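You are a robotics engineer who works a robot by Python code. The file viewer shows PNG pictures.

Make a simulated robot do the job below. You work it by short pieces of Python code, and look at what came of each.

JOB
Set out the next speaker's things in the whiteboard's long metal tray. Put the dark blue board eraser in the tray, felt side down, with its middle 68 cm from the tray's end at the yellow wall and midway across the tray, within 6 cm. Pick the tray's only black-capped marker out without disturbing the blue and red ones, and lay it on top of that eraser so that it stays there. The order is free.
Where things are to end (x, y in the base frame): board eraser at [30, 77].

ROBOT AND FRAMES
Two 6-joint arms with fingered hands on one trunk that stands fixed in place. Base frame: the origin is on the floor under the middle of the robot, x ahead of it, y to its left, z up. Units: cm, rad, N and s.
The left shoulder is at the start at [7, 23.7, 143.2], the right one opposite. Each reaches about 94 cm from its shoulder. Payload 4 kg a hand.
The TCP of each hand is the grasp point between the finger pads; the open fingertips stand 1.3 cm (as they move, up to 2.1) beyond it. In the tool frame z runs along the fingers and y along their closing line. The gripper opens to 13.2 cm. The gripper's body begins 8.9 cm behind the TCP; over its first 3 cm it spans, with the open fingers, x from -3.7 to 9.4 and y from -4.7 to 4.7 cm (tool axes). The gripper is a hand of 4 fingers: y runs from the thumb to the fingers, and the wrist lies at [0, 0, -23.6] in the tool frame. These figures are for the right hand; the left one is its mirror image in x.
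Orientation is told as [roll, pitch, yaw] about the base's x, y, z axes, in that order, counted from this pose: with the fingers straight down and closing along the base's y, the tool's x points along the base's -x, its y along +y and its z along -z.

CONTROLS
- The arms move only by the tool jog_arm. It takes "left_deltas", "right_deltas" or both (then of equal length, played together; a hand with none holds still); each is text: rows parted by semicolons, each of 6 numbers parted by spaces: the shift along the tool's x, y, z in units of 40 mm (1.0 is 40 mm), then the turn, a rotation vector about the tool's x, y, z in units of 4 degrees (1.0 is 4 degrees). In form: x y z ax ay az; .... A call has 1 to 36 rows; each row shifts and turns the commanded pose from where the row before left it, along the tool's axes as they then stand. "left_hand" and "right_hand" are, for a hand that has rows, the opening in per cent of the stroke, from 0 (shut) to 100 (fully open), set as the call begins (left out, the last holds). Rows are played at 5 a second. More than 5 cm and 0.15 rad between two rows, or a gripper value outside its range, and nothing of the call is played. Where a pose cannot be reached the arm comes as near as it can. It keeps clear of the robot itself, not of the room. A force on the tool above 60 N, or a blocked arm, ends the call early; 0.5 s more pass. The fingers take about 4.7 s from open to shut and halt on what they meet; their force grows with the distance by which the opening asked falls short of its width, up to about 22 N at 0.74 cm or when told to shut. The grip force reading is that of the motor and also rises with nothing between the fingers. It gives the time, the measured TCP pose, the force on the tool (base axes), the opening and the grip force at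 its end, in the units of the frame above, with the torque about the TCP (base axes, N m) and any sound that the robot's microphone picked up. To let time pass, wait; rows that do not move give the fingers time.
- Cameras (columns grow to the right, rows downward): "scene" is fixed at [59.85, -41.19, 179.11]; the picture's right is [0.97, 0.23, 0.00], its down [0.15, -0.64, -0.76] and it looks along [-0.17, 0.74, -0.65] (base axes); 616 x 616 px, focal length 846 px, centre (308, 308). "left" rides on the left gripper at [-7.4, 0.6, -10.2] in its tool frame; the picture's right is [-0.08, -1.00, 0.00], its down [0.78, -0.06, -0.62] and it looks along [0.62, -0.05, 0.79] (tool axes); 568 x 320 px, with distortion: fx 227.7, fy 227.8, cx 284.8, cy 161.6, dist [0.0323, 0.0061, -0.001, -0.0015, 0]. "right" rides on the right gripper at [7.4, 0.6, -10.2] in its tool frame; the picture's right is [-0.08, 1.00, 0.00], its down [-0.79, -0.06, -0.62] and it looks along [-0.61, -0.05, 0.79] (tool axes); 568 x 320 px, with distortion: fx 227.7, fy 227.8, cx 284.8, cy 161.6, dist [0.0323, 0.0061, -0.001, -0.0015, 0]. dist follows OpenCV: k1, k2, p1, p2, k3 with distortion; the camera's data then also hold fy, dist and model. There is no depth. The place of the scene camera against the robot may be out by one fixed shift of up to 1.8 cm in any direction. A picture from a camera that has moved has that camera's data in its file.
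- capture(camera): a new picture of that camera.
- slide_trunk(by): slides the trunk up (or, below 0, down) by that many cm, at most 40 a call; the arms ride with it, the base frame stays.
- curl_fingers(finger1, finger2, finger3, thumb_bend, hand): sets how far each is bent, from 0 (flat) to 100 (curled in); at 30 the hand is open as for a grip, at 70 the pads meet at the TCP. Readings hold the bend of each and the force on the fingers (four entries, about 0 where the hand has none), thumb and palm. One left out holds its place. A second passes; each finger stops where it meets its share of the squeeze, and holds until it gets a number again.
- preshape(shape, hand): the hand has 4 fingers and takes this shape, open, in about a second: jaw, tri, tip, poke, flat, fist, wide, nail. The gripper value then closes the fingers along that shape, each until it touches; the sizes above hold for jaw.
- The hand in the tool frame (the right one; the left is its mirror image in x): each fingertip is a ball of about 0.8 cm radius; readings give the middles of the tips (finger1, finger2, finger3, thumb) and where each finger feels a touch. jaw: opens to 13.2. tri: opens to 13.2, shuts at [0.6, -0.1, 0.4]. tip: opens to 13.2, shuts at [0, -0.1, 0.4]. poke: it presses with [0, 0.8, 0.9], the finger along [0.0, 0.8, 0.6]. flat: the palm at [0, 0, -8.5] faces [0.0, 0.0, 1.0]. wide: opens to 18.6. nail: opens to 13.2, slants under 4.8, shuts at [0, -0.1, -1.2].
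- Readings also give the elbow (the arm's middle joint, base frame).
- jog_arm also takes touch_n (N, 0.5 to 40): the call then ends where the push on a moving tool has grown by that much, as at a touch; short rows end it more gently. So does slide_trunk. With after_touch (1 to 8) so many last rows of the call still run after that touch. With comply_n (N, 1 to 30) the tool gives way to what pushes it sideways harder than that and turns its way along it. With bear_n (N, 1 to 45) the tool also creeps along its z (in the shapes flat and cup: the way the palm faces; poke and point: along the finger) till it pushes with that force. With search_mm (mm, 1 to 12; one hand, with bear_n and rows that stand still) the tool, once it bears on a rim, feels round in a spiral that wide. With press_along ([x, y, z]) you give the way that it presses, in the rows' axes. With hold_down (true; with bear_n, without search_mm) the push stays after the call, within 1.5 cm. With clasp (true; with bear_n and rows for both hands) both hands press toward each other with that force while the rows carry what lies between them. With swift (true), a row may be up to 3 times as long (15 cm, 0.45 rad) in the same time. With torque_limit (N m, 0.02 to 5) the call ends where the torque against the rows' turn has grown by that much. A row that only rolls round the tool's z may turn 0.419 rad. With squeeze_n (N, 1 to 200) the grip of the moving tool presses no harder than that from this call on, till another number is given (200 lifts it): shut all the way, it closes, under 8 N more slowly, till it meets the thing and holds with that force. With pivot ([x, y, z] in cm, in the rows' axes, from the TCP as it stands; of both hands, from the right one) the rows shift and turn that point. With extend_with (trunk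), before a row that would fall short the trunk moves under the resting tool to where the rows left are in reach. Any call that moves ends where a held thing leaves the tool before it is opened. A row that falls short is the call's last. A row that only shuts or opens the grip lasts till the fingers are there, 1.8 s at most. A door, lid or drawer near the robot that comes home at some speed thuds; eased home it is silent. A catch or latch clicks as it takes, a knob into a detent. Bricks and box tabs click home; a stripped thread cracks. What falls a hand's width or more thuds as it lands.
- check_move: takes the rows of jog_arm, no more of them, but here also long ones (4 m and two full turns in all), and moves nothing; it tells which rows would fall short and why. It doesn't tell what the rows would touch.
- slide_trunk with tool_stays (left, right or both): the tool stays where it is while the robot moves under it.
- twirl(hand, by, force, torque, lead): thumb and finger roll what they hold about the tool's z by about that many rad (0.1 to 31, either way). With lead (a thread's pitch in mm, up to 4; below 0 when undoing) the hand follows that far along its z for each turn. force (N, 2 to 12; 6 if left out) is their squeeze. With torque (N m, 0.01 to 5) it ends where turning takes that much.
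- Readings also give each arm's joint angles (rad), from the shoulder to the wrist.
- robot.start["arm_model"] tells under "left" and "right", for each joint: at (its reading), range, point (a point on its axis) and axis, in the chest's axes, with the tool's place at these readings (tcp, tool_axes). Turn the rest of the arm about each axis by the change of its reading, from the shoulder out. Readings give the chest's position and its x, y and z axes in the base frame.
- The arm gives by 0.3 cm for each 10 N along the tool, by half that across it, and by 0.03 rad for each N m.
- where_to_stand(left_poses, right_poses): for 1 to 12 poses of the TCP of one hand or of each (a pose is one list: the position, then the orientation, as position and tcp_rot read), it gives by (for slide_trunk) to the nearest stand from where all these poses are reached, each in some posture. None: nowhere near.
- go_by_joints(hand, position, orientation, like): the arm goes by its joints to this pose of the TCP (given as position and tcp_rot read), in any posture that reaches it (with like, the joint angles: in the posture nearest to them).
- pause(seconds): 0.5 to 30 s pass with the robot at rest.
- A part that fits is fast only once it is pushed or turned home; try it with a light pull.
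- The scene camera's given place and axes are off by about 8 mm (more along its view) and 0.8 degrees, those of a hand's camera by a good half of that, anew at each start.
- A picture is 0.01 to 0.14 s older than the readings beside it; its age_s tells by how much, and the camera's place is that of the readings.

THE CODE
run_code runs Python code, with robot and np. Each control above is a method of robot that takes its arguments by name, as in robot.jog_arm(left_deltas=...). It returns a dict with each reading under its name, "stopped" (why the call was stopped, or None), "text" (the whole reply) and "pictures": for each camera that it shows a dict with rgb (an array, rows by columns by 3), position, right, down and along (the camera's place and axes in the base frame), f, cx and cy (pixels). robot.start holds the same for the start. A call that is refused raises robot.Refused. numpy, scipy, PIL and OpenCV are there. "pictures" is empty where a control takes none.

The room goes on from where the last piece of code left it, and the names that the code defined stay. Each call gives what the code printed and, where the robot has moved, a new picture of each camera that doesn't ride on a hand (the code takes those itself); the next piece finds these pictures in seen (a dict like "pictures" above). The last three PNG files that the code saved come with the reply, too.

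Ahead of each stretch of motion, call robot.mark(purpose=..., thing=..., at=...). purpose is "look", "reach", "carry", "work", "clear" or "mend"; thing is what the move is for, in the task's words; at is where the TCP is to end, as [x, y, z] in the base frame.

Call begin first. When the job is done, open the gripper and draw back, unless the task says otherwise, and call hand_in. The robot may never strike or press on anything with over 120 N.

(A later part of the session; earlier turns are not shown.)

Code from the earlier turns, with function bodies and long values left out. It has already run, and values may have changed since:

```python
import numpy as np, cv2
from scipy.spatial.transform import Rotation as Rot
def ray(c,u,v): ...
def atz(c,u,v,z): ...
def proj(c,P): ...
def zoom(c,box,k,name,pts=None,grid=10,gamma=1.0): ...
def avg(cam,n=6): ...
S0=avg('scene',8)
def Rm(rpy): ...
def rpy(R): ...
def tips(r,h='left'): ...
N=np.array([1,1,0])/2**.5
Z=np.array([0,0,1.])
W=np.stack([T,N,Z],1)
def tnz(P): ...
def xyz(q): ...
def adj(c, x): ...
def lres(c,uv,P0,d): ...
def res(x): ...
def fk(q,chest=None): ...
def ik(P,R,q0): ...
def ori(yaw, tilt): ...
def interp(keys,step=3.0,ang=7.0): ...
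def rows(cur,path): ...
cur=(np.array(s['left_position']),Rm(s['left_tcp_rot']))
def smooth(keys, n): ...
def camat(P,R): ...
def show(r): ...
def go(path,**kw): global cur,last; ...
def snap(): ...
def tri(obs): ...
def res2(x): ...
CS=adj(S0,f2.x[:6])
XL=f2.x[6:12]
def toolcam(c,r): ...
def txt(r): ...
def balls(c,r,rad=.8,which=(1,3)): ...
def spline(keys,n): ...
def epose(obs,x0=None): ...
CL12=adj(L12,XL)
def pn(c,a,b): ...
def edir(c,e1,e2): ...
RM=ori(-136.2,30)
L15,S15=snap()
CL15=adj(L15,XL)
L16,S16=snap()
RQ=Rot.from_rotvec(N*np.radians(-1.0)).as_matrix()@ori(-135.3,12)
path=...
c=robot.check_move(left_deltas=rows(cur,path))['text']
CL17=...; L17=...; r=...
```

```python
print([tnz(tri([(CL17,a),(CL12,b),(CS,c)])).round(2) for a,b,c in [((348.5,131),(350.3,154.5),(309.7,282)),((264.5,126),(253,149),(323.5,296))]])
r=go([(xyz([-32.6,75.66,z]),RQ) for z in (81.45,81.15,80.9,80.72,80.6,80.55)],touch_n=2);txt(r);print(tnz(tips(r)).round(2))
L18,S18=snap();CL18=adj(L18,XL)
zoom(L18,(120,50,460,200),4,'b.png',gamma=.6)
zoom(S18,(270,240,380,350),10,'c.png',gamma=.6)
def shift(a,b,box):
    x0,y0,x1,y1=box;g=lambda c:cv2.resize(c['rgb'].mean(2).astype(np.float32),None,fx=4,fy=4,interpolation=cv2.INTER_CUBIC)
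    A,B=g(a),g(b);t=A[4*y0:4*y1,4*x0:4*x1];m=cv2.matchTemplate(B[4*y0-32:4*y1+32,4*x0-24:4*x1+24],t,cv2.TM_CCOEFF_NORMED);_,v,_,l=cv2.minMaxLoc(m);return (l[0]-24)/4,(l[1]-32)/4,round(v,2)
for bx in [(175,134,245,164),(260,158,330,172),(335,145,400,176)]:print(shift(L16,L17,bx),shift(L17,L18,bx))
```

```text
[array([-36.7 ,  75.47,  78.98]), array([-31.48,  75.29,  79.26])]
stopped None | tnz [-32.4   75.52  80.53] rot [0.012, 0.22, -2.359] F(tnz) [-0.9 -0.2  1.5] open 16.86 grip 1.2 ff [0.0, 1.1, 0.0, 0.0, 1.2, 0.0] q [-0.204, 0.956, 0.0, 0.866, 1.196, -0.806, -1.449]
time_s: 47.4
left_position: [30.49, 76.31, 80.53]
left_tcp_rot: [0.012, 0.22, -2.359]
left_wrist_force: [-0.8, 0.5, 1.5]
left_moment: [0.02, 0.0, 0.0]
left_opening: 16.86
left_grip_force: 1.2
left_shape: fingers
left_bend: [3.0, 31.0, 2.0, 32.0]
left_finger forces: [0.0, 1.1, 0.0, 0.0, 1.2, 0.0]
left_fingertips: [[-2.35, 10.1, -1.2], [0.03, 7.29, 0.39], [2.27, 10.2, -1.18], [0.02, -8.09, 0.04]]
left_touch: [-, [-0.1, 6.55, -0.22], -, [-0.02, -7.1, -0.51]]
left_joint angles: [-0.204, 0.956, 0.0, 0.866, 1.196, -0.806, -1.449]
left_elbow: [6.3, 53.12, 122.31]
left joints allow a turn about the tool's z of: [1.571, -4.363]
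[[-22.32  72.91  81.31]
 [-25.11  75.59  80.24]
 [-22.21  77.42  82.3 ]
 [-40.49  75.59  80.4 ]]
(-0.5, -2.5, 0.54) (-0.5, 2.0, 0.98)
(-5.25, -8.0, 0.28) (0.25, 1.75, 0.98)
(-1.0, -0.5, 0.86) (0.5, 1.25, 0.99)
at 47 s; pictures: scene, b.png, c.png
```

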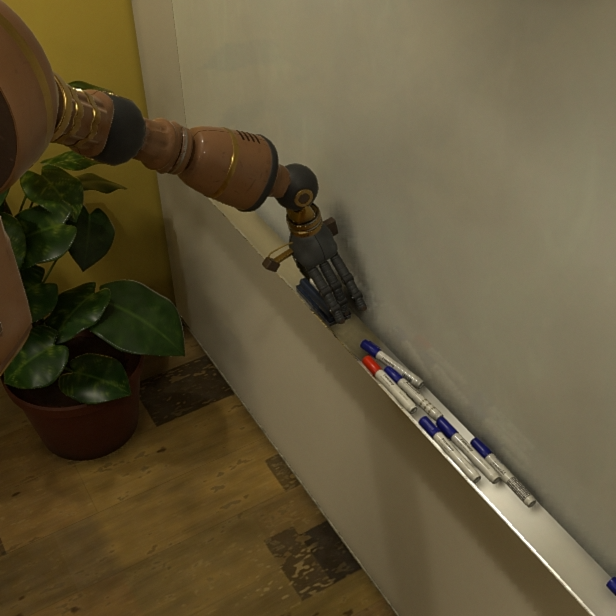

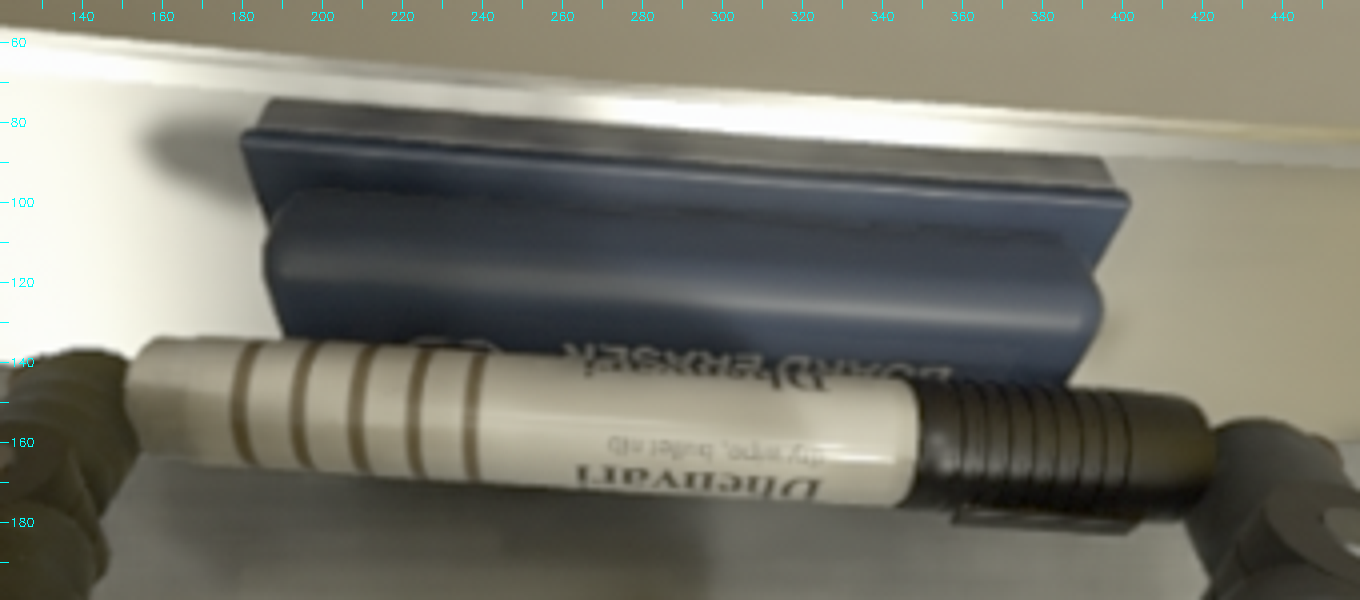

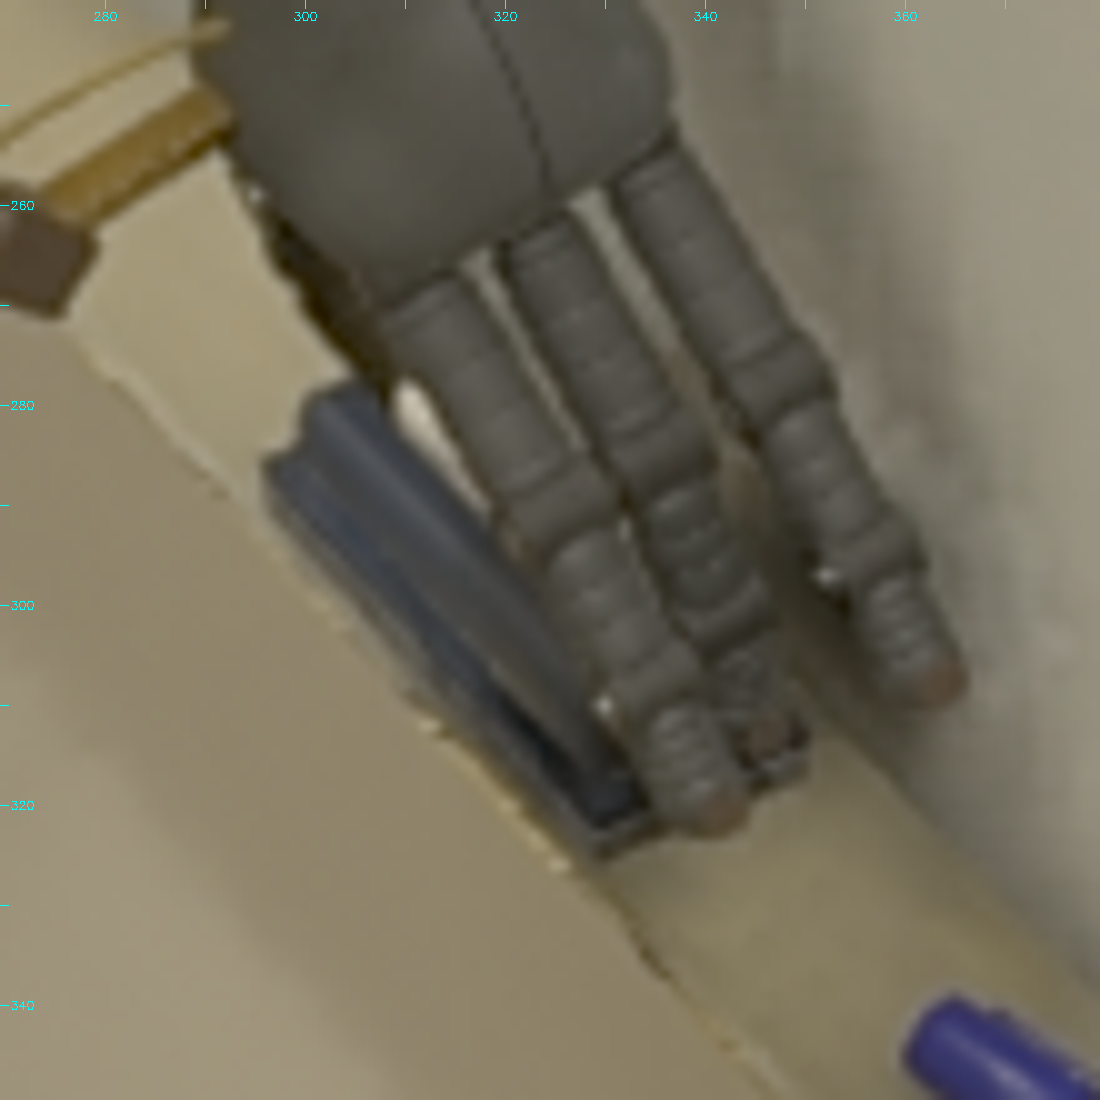

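```python
robot.mark(purpose='clear',thing='black-capped marker',at=xyz([-31,74.5,85]).round(1).tolist())
r=robot.curl_fingers(finger2=20,thumb_bend=16,hand='left');last=r;txt(r)
La=robot.capture(camera='left')['pictures']['left']
r=robot.pause(seconds=1.0);last=r;txt(r)
L19,S19=snap();CL19=adj(L19,XL)
zoom(La,(90,50,490,220),3.5,'a.png',gamma=.6)
zoom(L19,(90,50,490,220),3.5,'b.png',gamma=.6)
zoom(S19,(270,240,380,350),10,'c.png',gamma=.6)
```

```text
time_s: 48.7
left_position: [30.34, 76.42, 80.57]
left_tcp_rot: [0.012, 0.22, -2.359]
left_wrist_force: [-0.3, 0.2, 1.2]
left_mean force: [-0.02, 0.19, 0.41]
left_moment: [0.0, -0.01, 0.0]
left_opening: 17.19
left_grip_force: 0.1
left_shape: fingers
left_bend: [3.0, 23.0, 2.0, 29.0]
left_finger forces: [0.0, 0.1, 0.0, 0.0, 0.0, 0.0]
left_fingertips: [[-2.35, 10.1, -1.2], [-0.04, 8.21, 0.19], [2.27, 10.2, -1.18], [0.05, -8.43, -0.11]]
left_joint angles: [-0.202, 0.955, 0.0, 0.866, 1.194, -0.806, -1.447]
left_elbow: [5.92, 53.08, 122.51]
time_s: 49.7
left_position: [30.34, 76.43, 80.58]
left_tcp_rot: [0.012, 0.22, -2.359]
left_wrist_force: [0.5, -0.2, 1.0]
left_mean force: [-0.08, -0.1, 0.1]
left_moment: [-0.01, 0.01, -0.02]
left_opening: 17.58
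left_grip_force: 0.0
left_shape: fingers
left_bend: [3.0, 21.0, 2.0, 26.0]
left_finger forces: [0.0, 0.1, 0.0, 0.0, 0.0, 0.1]
left_fingertips: [[-2.35, 10.1, -1.2], [-0.02, 8.32, 0.09], [2.27, 10.2, -1.18], [0.04, -8.81, -0.32]]
left_joint angles: [-0.202, 0.955, 0.0, 0.866, 1.194, -0.806, -1.447]
left_elbow: [5.92, 53.08, 122.51]
at 50 s; pictures: scene, a.png, b.png, c.png
```

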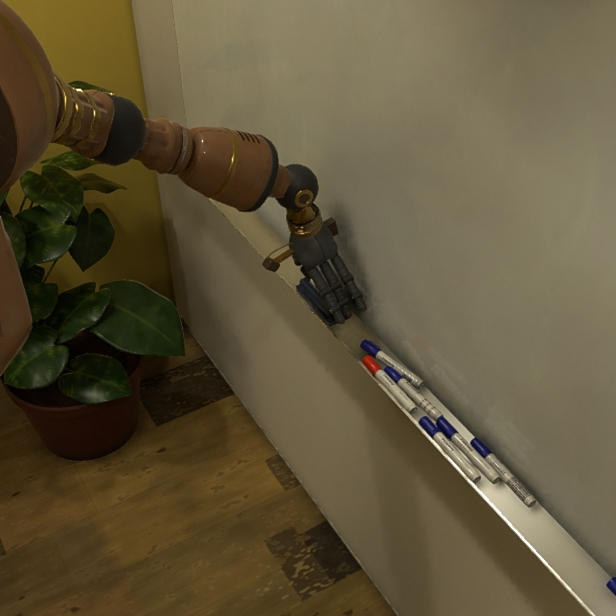

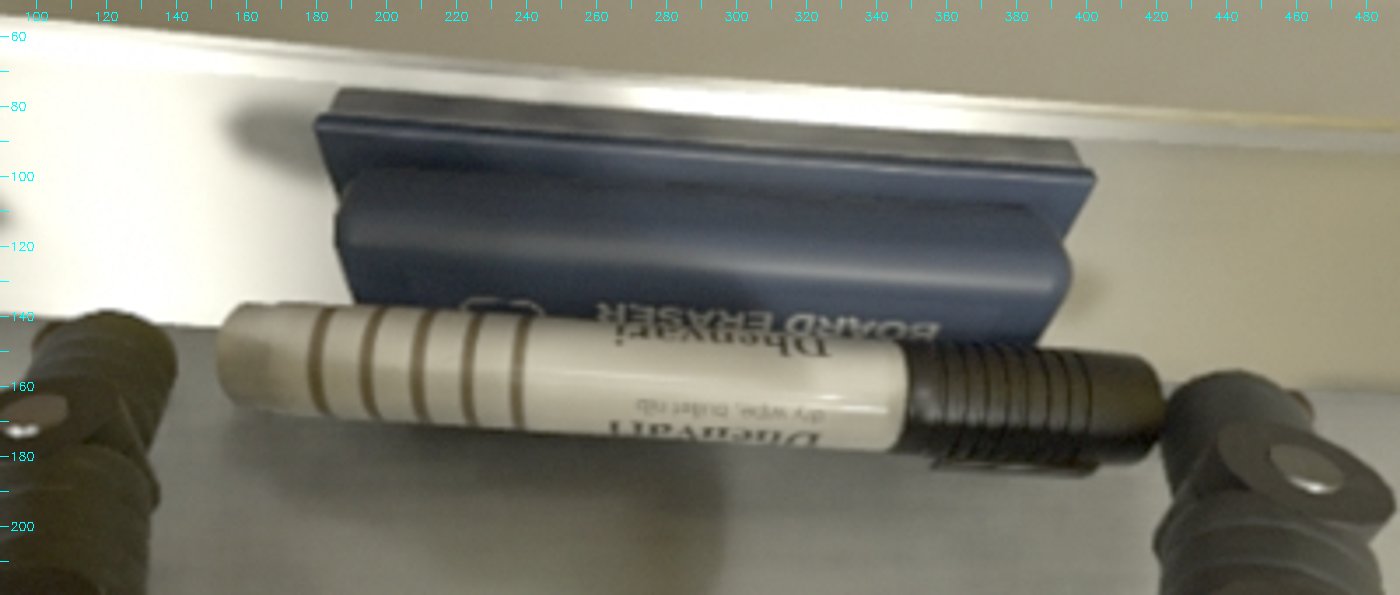

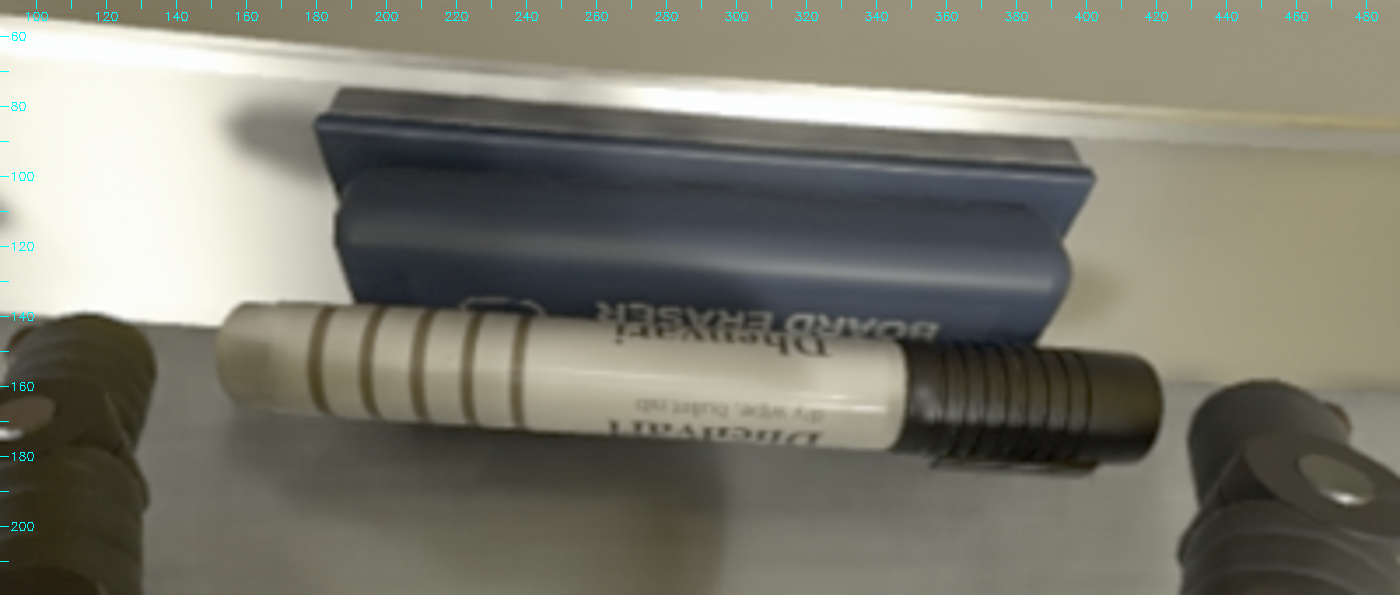

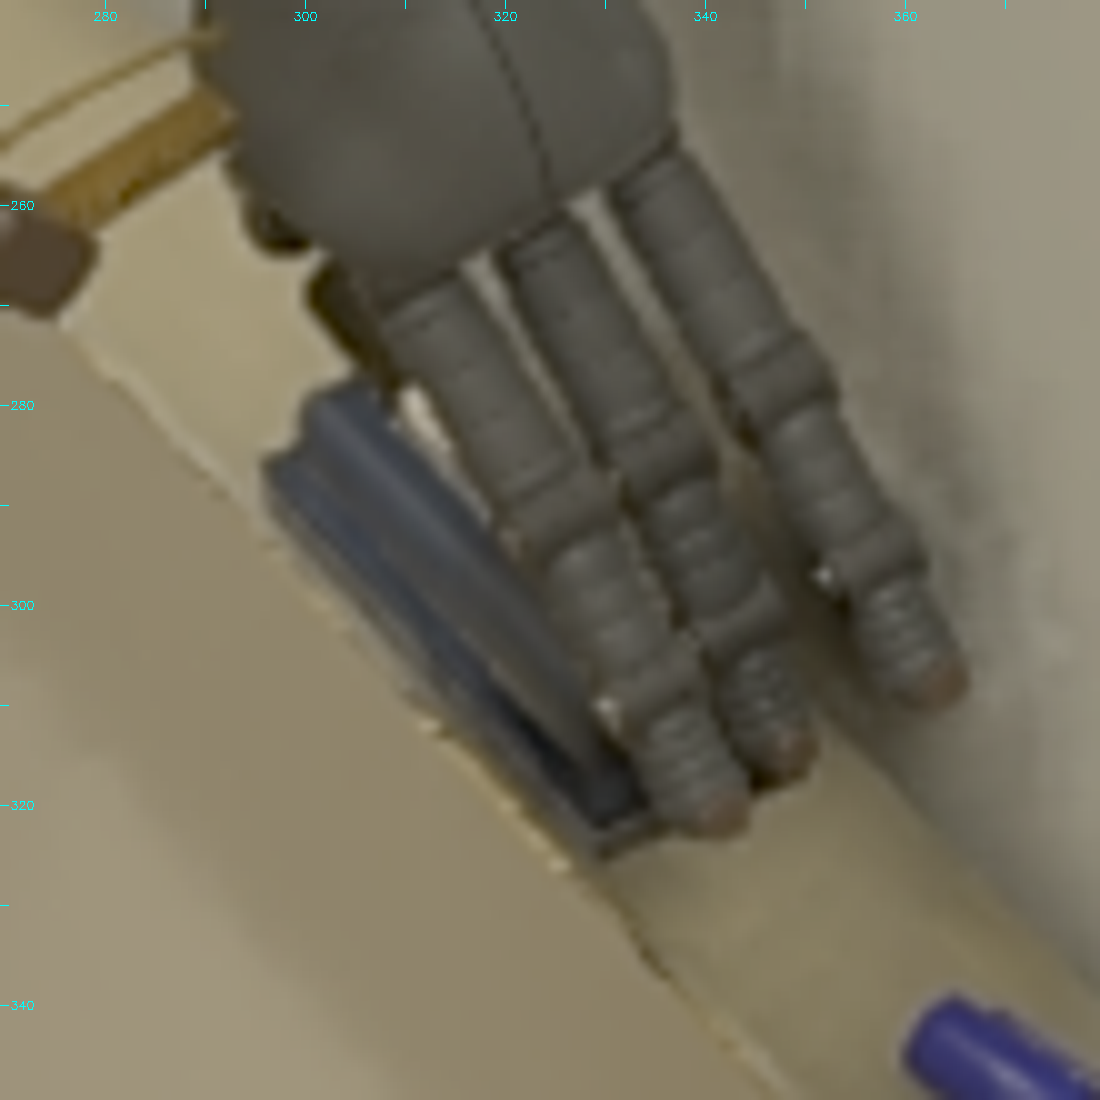

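```python
print([shift(La,L19,bx) for bx in [(175,138,245,168),(335,148,400,178)]])
RF=ori(-135,4)
path=spline([(0,cur[0],cur[1]),(4,xyz([-32.6,75.1,83.6]),RQ),(7,xyz([-30,71,86.5]),ori(-135,9)),(12,xyz([-22,61,88]),RF)],14)
q=last['left_joint angles']
for P,R in path[1::2]:
    q,e=ik(P,R,q);print(tnz(P).round(1),q.round(2),round(e,2))
c=robot.check_move(left_deltas=rows(cur,path))['text'];print(c)
if c.startswith('every') and q[1]<1.4:
    robot.mark(purpose='clear',thing='black-capped marker',at=path[-1][0].round(1).tolist())
    r=go(path);txt(r)
    L20,S20=snap();CL20=adj(L20,XL)
    zoom(L20,(0,0,568,320),2.5,'a.png',grid=20,gamma=.7)
    zoom(S20,(270,240,380,350),10,'b.png',gamma=.6)
    zoom(np.concatenate([S0['rgb'][325:525,345:545],S20['rgb'][325:525,345:545]],1),(0,0,400,200),3.6,'c.png',gamma=.7,grid=0)
```

```text
[(0.0, 0.0, 1.0), (-0.25, -0.25, 1.0)]
[-32.6  75.6  81.4] [-0.22  0.98  0.    0.88  1.22 -0.82 -1.44] 0.0
[-32.6  75.3  82.8] [-0.29  1.02  0.    0.96  1.25 -0.81 -1.38] 0.0
[-32.2  74.3  84.6] [-0.41  1.1   0.    1.08  1.3  -0.8  -1.28] 0.0
[-30.   71.   86.5] [-0.63  1.24  0.    1.31  1.34 -0.74 -1.04] 0.0
[-27.4  67.5  87.4] [-0.82  1.38  0.    1.48  1.36 -0.65 -0.83] 0.0
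[-24.5  64.   87.9] [-1.03  1.57  0.    1.62  1.34 -0.49 -0.57] 0.13
[-22.  61.  88.] [-1.02  1.57  0.    1.72  1.21 -0.54 -0.4 ] 0.22
left hand would fall short: row 13 (row 13: the arm can't take that pose from this posture; short by 1.8 cm and 0.017 rad; another posture of the arm reaches the last pose; with extend_with the robot looks for a place from which the rows are in reach)
left fingertips at the last pose, as now bent (base frame): [[33.1, 49.7, 88.9], [33.6, 52.6, 87.8], [36.4, 52.9, 89.3], [21.4, 64.7, 88.3]]
at 50 s; pictures: scene
```

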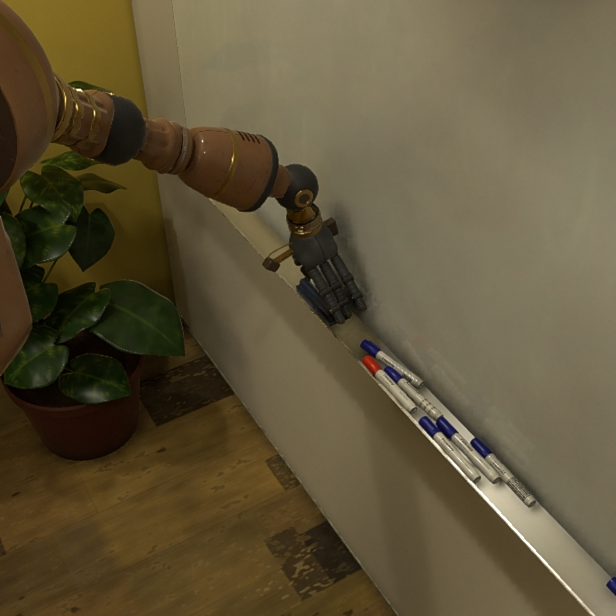

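```python
path=spline([(0,cur[0],cur[1]),(4,xyz([-32.6,75.1,83.6]),RQ),(7,xyz([-28.5,71.5,85.6]),RQ),(14,xyz([-12,59,86]),RQ)],16)
q=last['left_joint angles'];qm=0
for P,R in path[1::2]:
    q,e=ik(P,R,q);qm=max(qm,q[1]);print(tnz(P).round(1),q.round(2),round(e,2))
c=robot.check_move(left_deltas=rows(cur,path))['text'];print(c)
if c.startswith('every') and qm<1.4:
    robot.mark(purpose='clear',thing='black-capped marker',at=path[-1][0].round(1).tolist())
    r=go(path);txt(r)
    L20,S20=snap();CL20=adj(L20,XL)
    zoom(L20,(0,0,568,320),2.5,'a.png',grid=20,gamma=.7)
    zoom(S20,(270,240,380,350),10,'b.png',gamma=.6)
    zoom(np.concatenate([S0['rgb'][325:525,345:545],S20['rgb'][325:525,345:545]],1),(0,0,400,200),3.6,'c.png',gamma=.7,grid=0)
```

```text
[-32.6  75.6  81.6] [-0.23  0.98  0.    0.89  1.22 -0.82 -1.44] 0.0
[-32.6  75.3  82.9] [-0.3   1.02  0.    0.96  1.26 -0.81 -1.38] 0.0
[-32.   74.4  84.3] [-0.41  1.09  0.    1.08  1.29 -0.78 -1.28] 0.0
[-28.5  71.5  85.6] [-0.59  1.18  0.    1.32  1.23 -0.72 -1.  ] 0.0
[-24.6  68.4  85.8] [-0.66  1.21  0.    1.49  1.08 -0.72 -0.76] 0.0
[-20.2  65.   85.9] [-0.66  1.16  0.    1.65  0.91 -0.81 -0.57] 0.0
[-15.8  61.7  86. ] [-0.6   1.05  0.    1.77  0.75 -0.95 -0.48] 0.0
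[-12.  59.  86.] [-0.54  0.92  0.    1.85  0.63 -1.09 -0.47] 0.0
every row is in reach
left fingertips at the last pose, as now bent (base frame): [[38.6, 41.1, 86.7], [39.2, 44.1, 85.9], [41.9, 44.2, 87.7], [27.0, 56.2, 86.1]]
stopped None | tnz [-11.66  59.21  85.94] rot [0.013, 0.208, -2.359] F(tnz) [0.2 0.4 0.2] open 17.59 grip 0.1 ff [0.0, 0.0, 0.0, 0.0, 0.0, 0.1] q [-0.52, 0.901, 0.0, 1.848, 0.614, -1.121, -0.487]
time_s: 53.4
left_position: [33.62, 50.11, 85.94]
left_tcp_rot: [0.013, 0.208, -2.359]
left_wrist_force: [0.4, 0.1, 0.2]
left_moment: [0.04, 0.01, -0.04]
left_opening: 17.59
left_grip_force: 0.1
left_shape: fingers
left_bend: [3.0, 21.0, 2.0, 25.0]
left_finger forces: [0.0, 0.0, 0.0, 0.0, 0.0, 0.1]
left_fingertips: [[-2.35, 10.1, -1.2], [-0.02, 8.32, 0.09], [2.27, 10.2, -1.18], [0.04, -8.81, -0.32]]
left_joint angles: [-0.52, 0.901, 0.0, 1.848, 0.614, -1.121, -0.487]
left_elbow: [-1.17, 52.17, 122.35]
left joints allow a turn about the tool's z of: [2.443, -3.491]
at 53 s; pictures: scene, a.png, b.png, c.png
```

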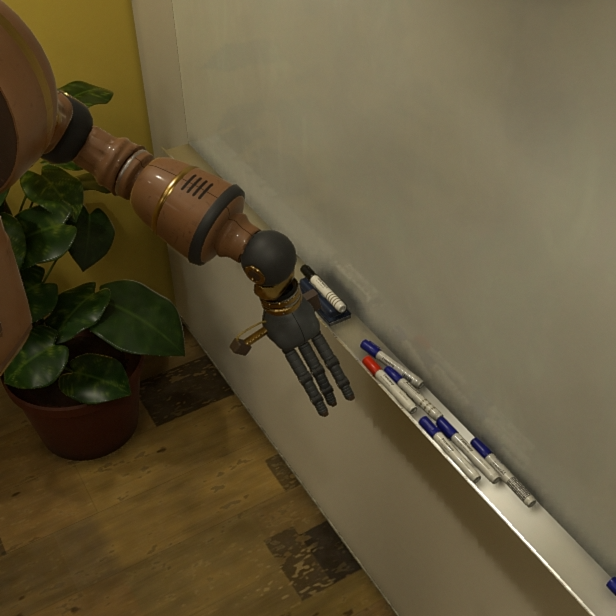

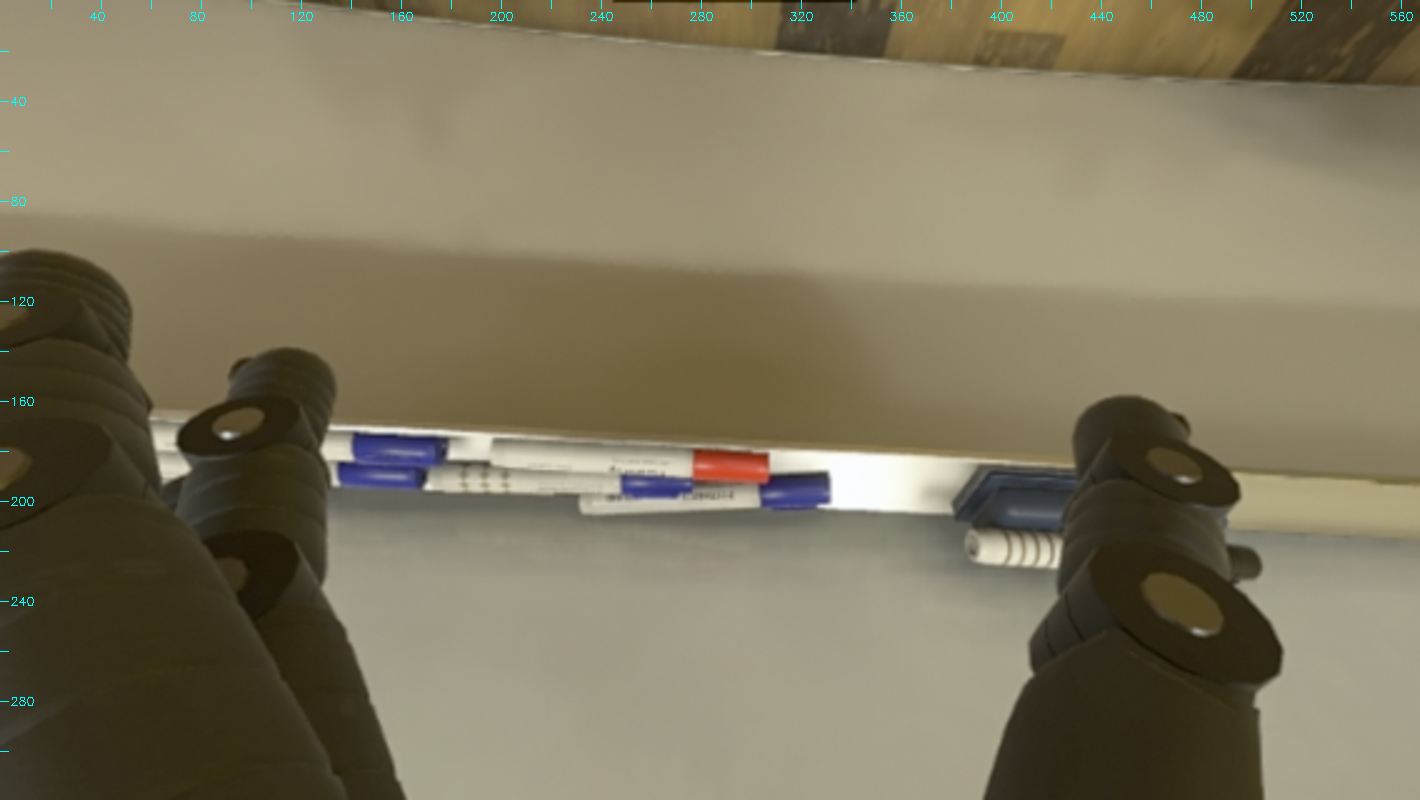

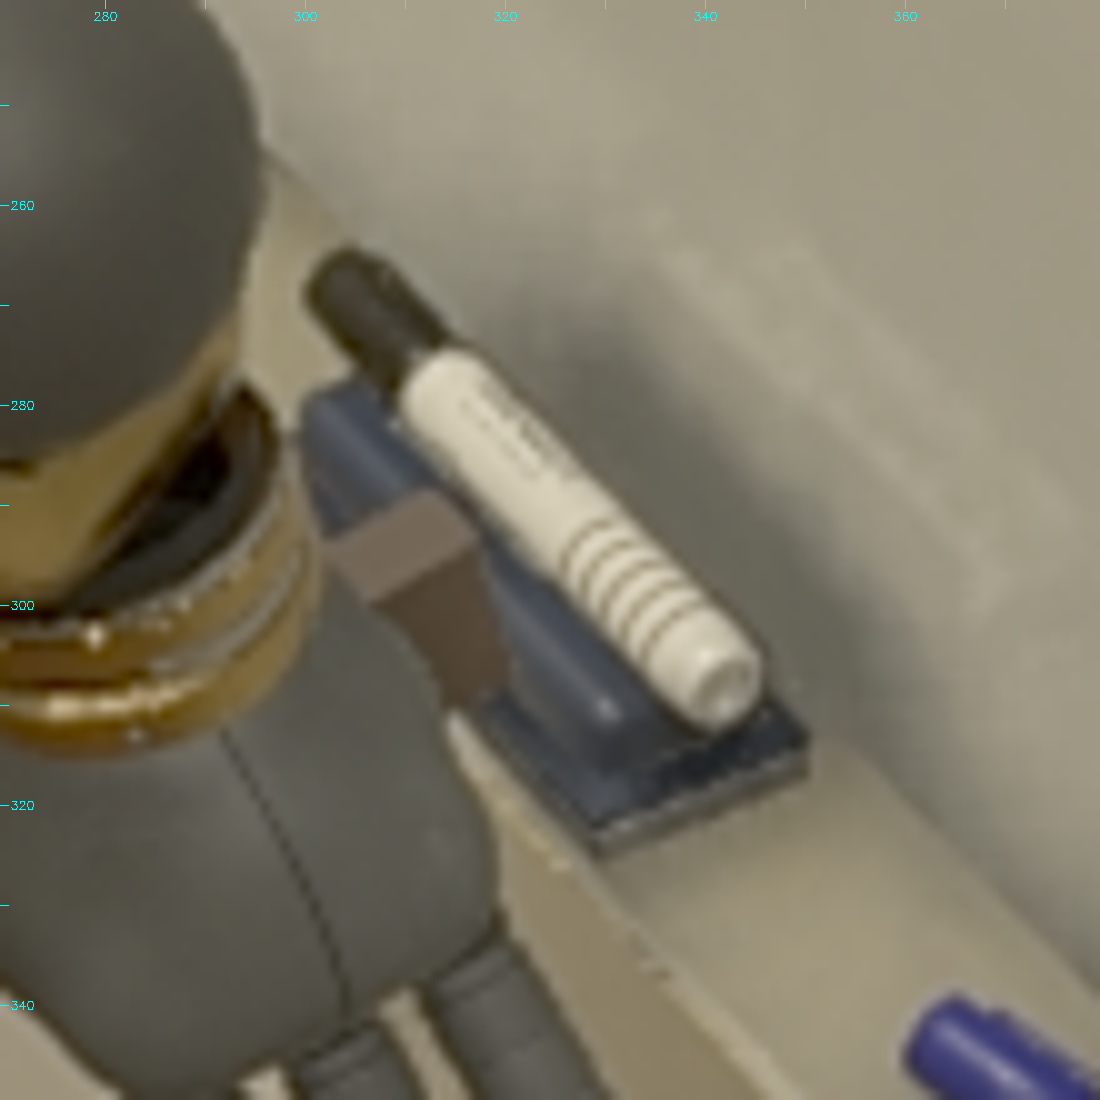

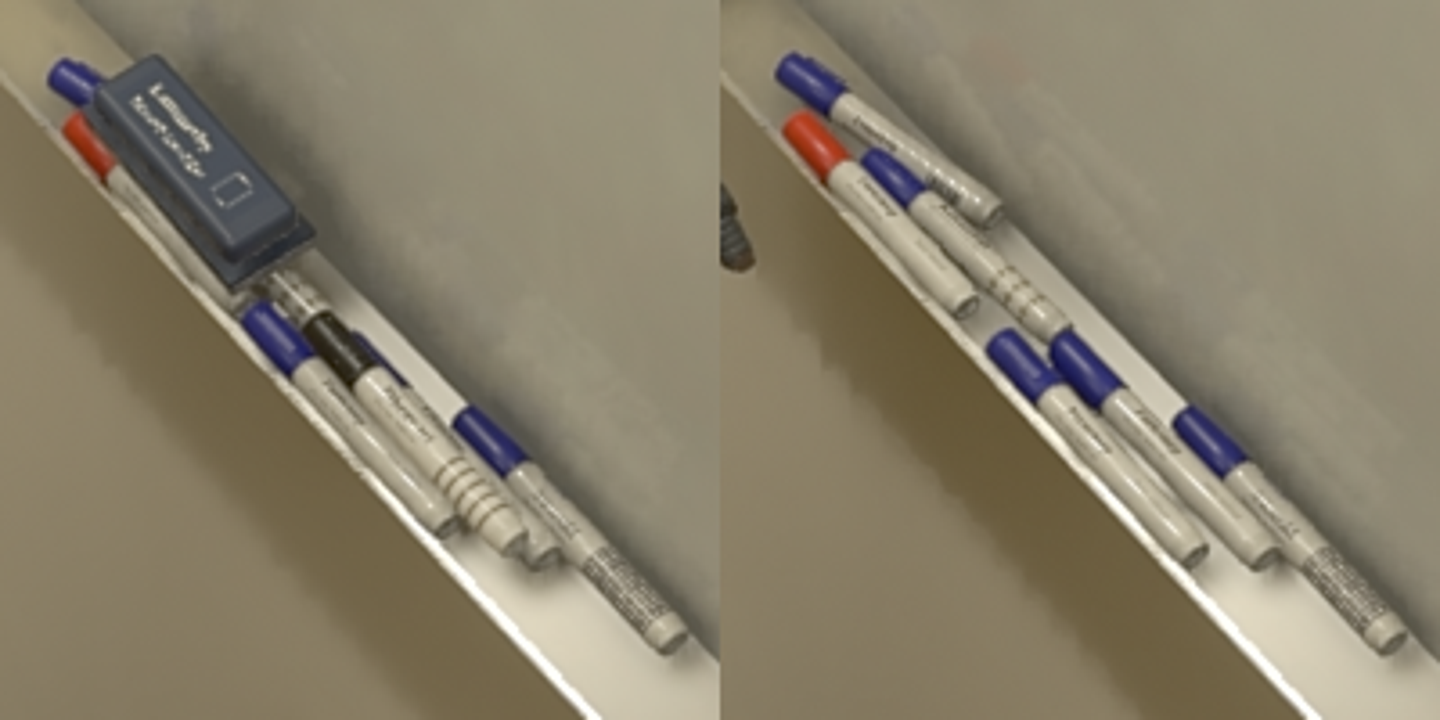

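```python
r=robot.pause(seconds=3);last=r
L21,S21=snap()
print('marker drift px',shift(S20,S21,(322,286,347,313)),shift(L20,L21,(384,208,420,228)),shift(L20,L21,(270,176,335,205)))
a,b,c_=[atz(CS,*uv,77.5) for uv in [(295.7,286),(329,321.5),(350,313.7)]]
mid=(a+c_)/2;end=atz(CS,176.5,146.5,76.3)
print('eraser middle',mid.round(1),'from tray end',(tnz(mid)-tnz(end)).round(1))
for n_,bx in [('left blue',(356,339,369,353)),('red',(360,356,368,372)),('front blue',(413,410,429,432)),('inkwold',(474,436,535,505)),('mid',(493,473,503,485))]:
    g=lambda c:cv2.resize(c['rgb'].astype(np.float32),None,fx=4,fy=4,interpolation=cv2.INTER_CUBIC)
    x0,y0,x1,y1=bx;m=cv2.matchTemplate(g(S21)[4*y0-48:4*y1+48,4*x0-48:4*x1+48],g(S0)[4*y0:4*y1,4*x0:4*x1],cv2.TM_CCOEFF_NORMED);l=cv2.minMaxLoc(m)[3];du,dv=(l[0]-48)/4,(l[1]-48)/4
    u,v=(x0+x1)/2,(y0+y1)/2;print(n_,tnz(atz(CS,u+du,v+dv,77.2)-atz(CS,u,v,77.2)).round(2))
zoom(S21,(270,240,380,350),10,'b.png',gamma=.6)
```

```text
marker drift px (0.0, 0.0, 1.0) (-0.5, 0.75, 1.0) (-0.75, 0.75, 0.99)
eraser middle [30.5 76.5 77.5] from tray end [67.7 -0.6  1.2]
left blue [-0.12  0.55 -0.  ]
red [ 0.05 -0.03  0.  ]
front blue [1.9  0.01 0.  ]
inkwold [0. 0. 0.]
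mid [-0.04  0.03  0.  ]
at 56 s; pictures: scene, b.png
```

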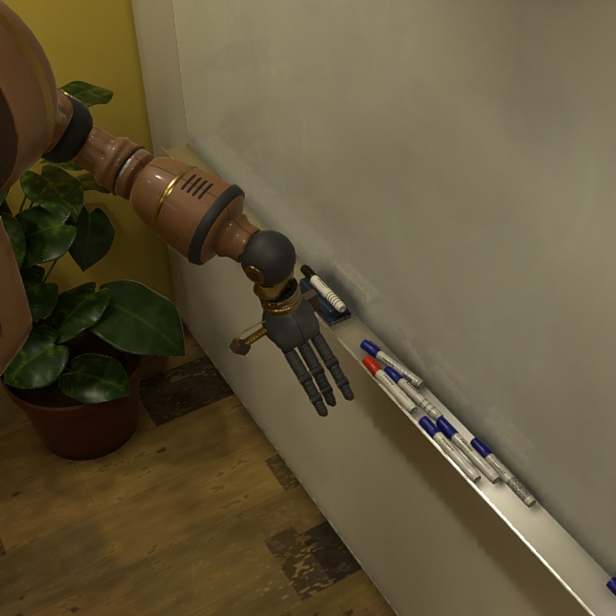

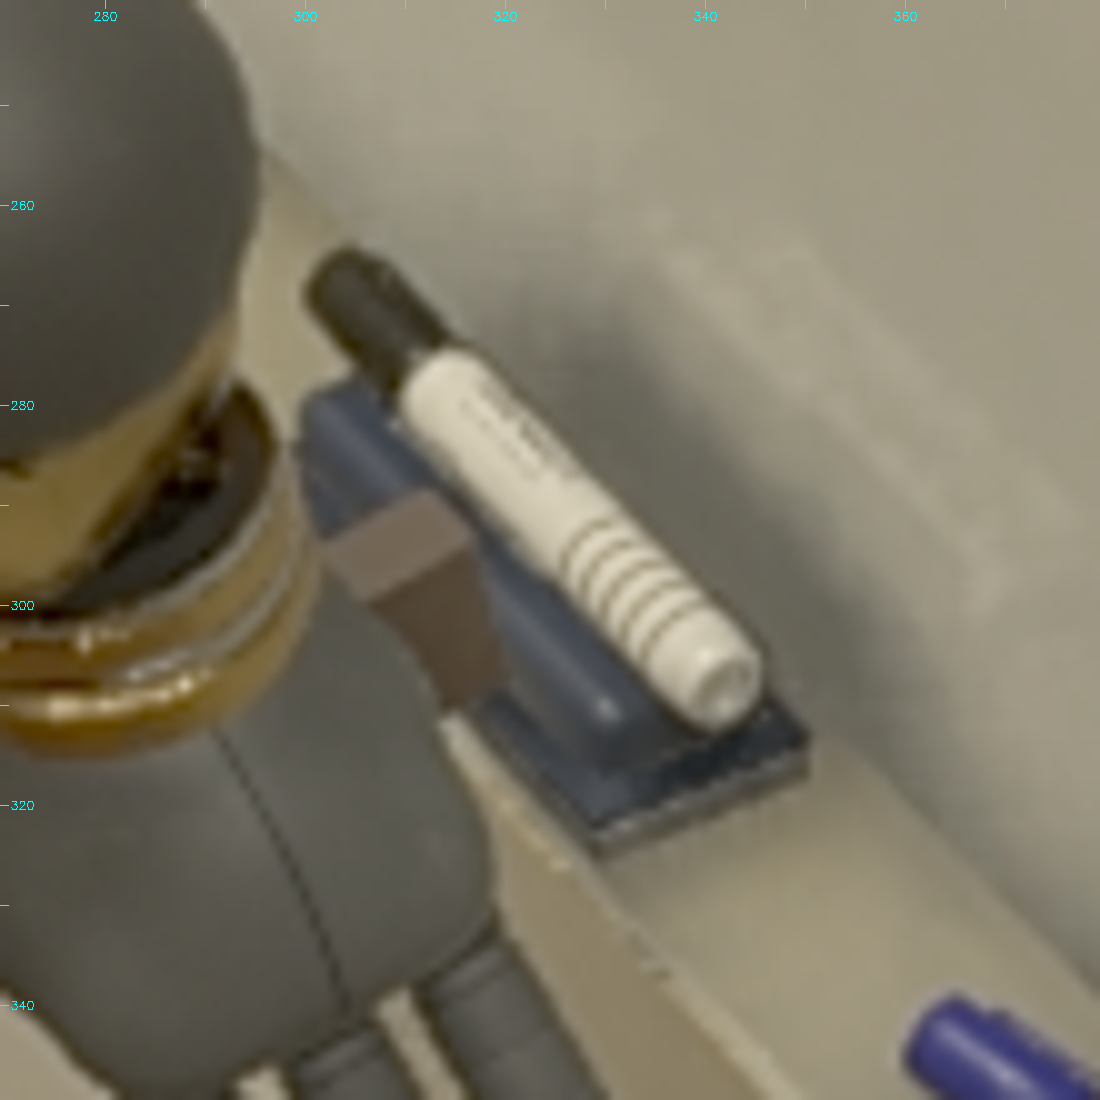

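Request:
hand_in()

```text
Handed in.
```

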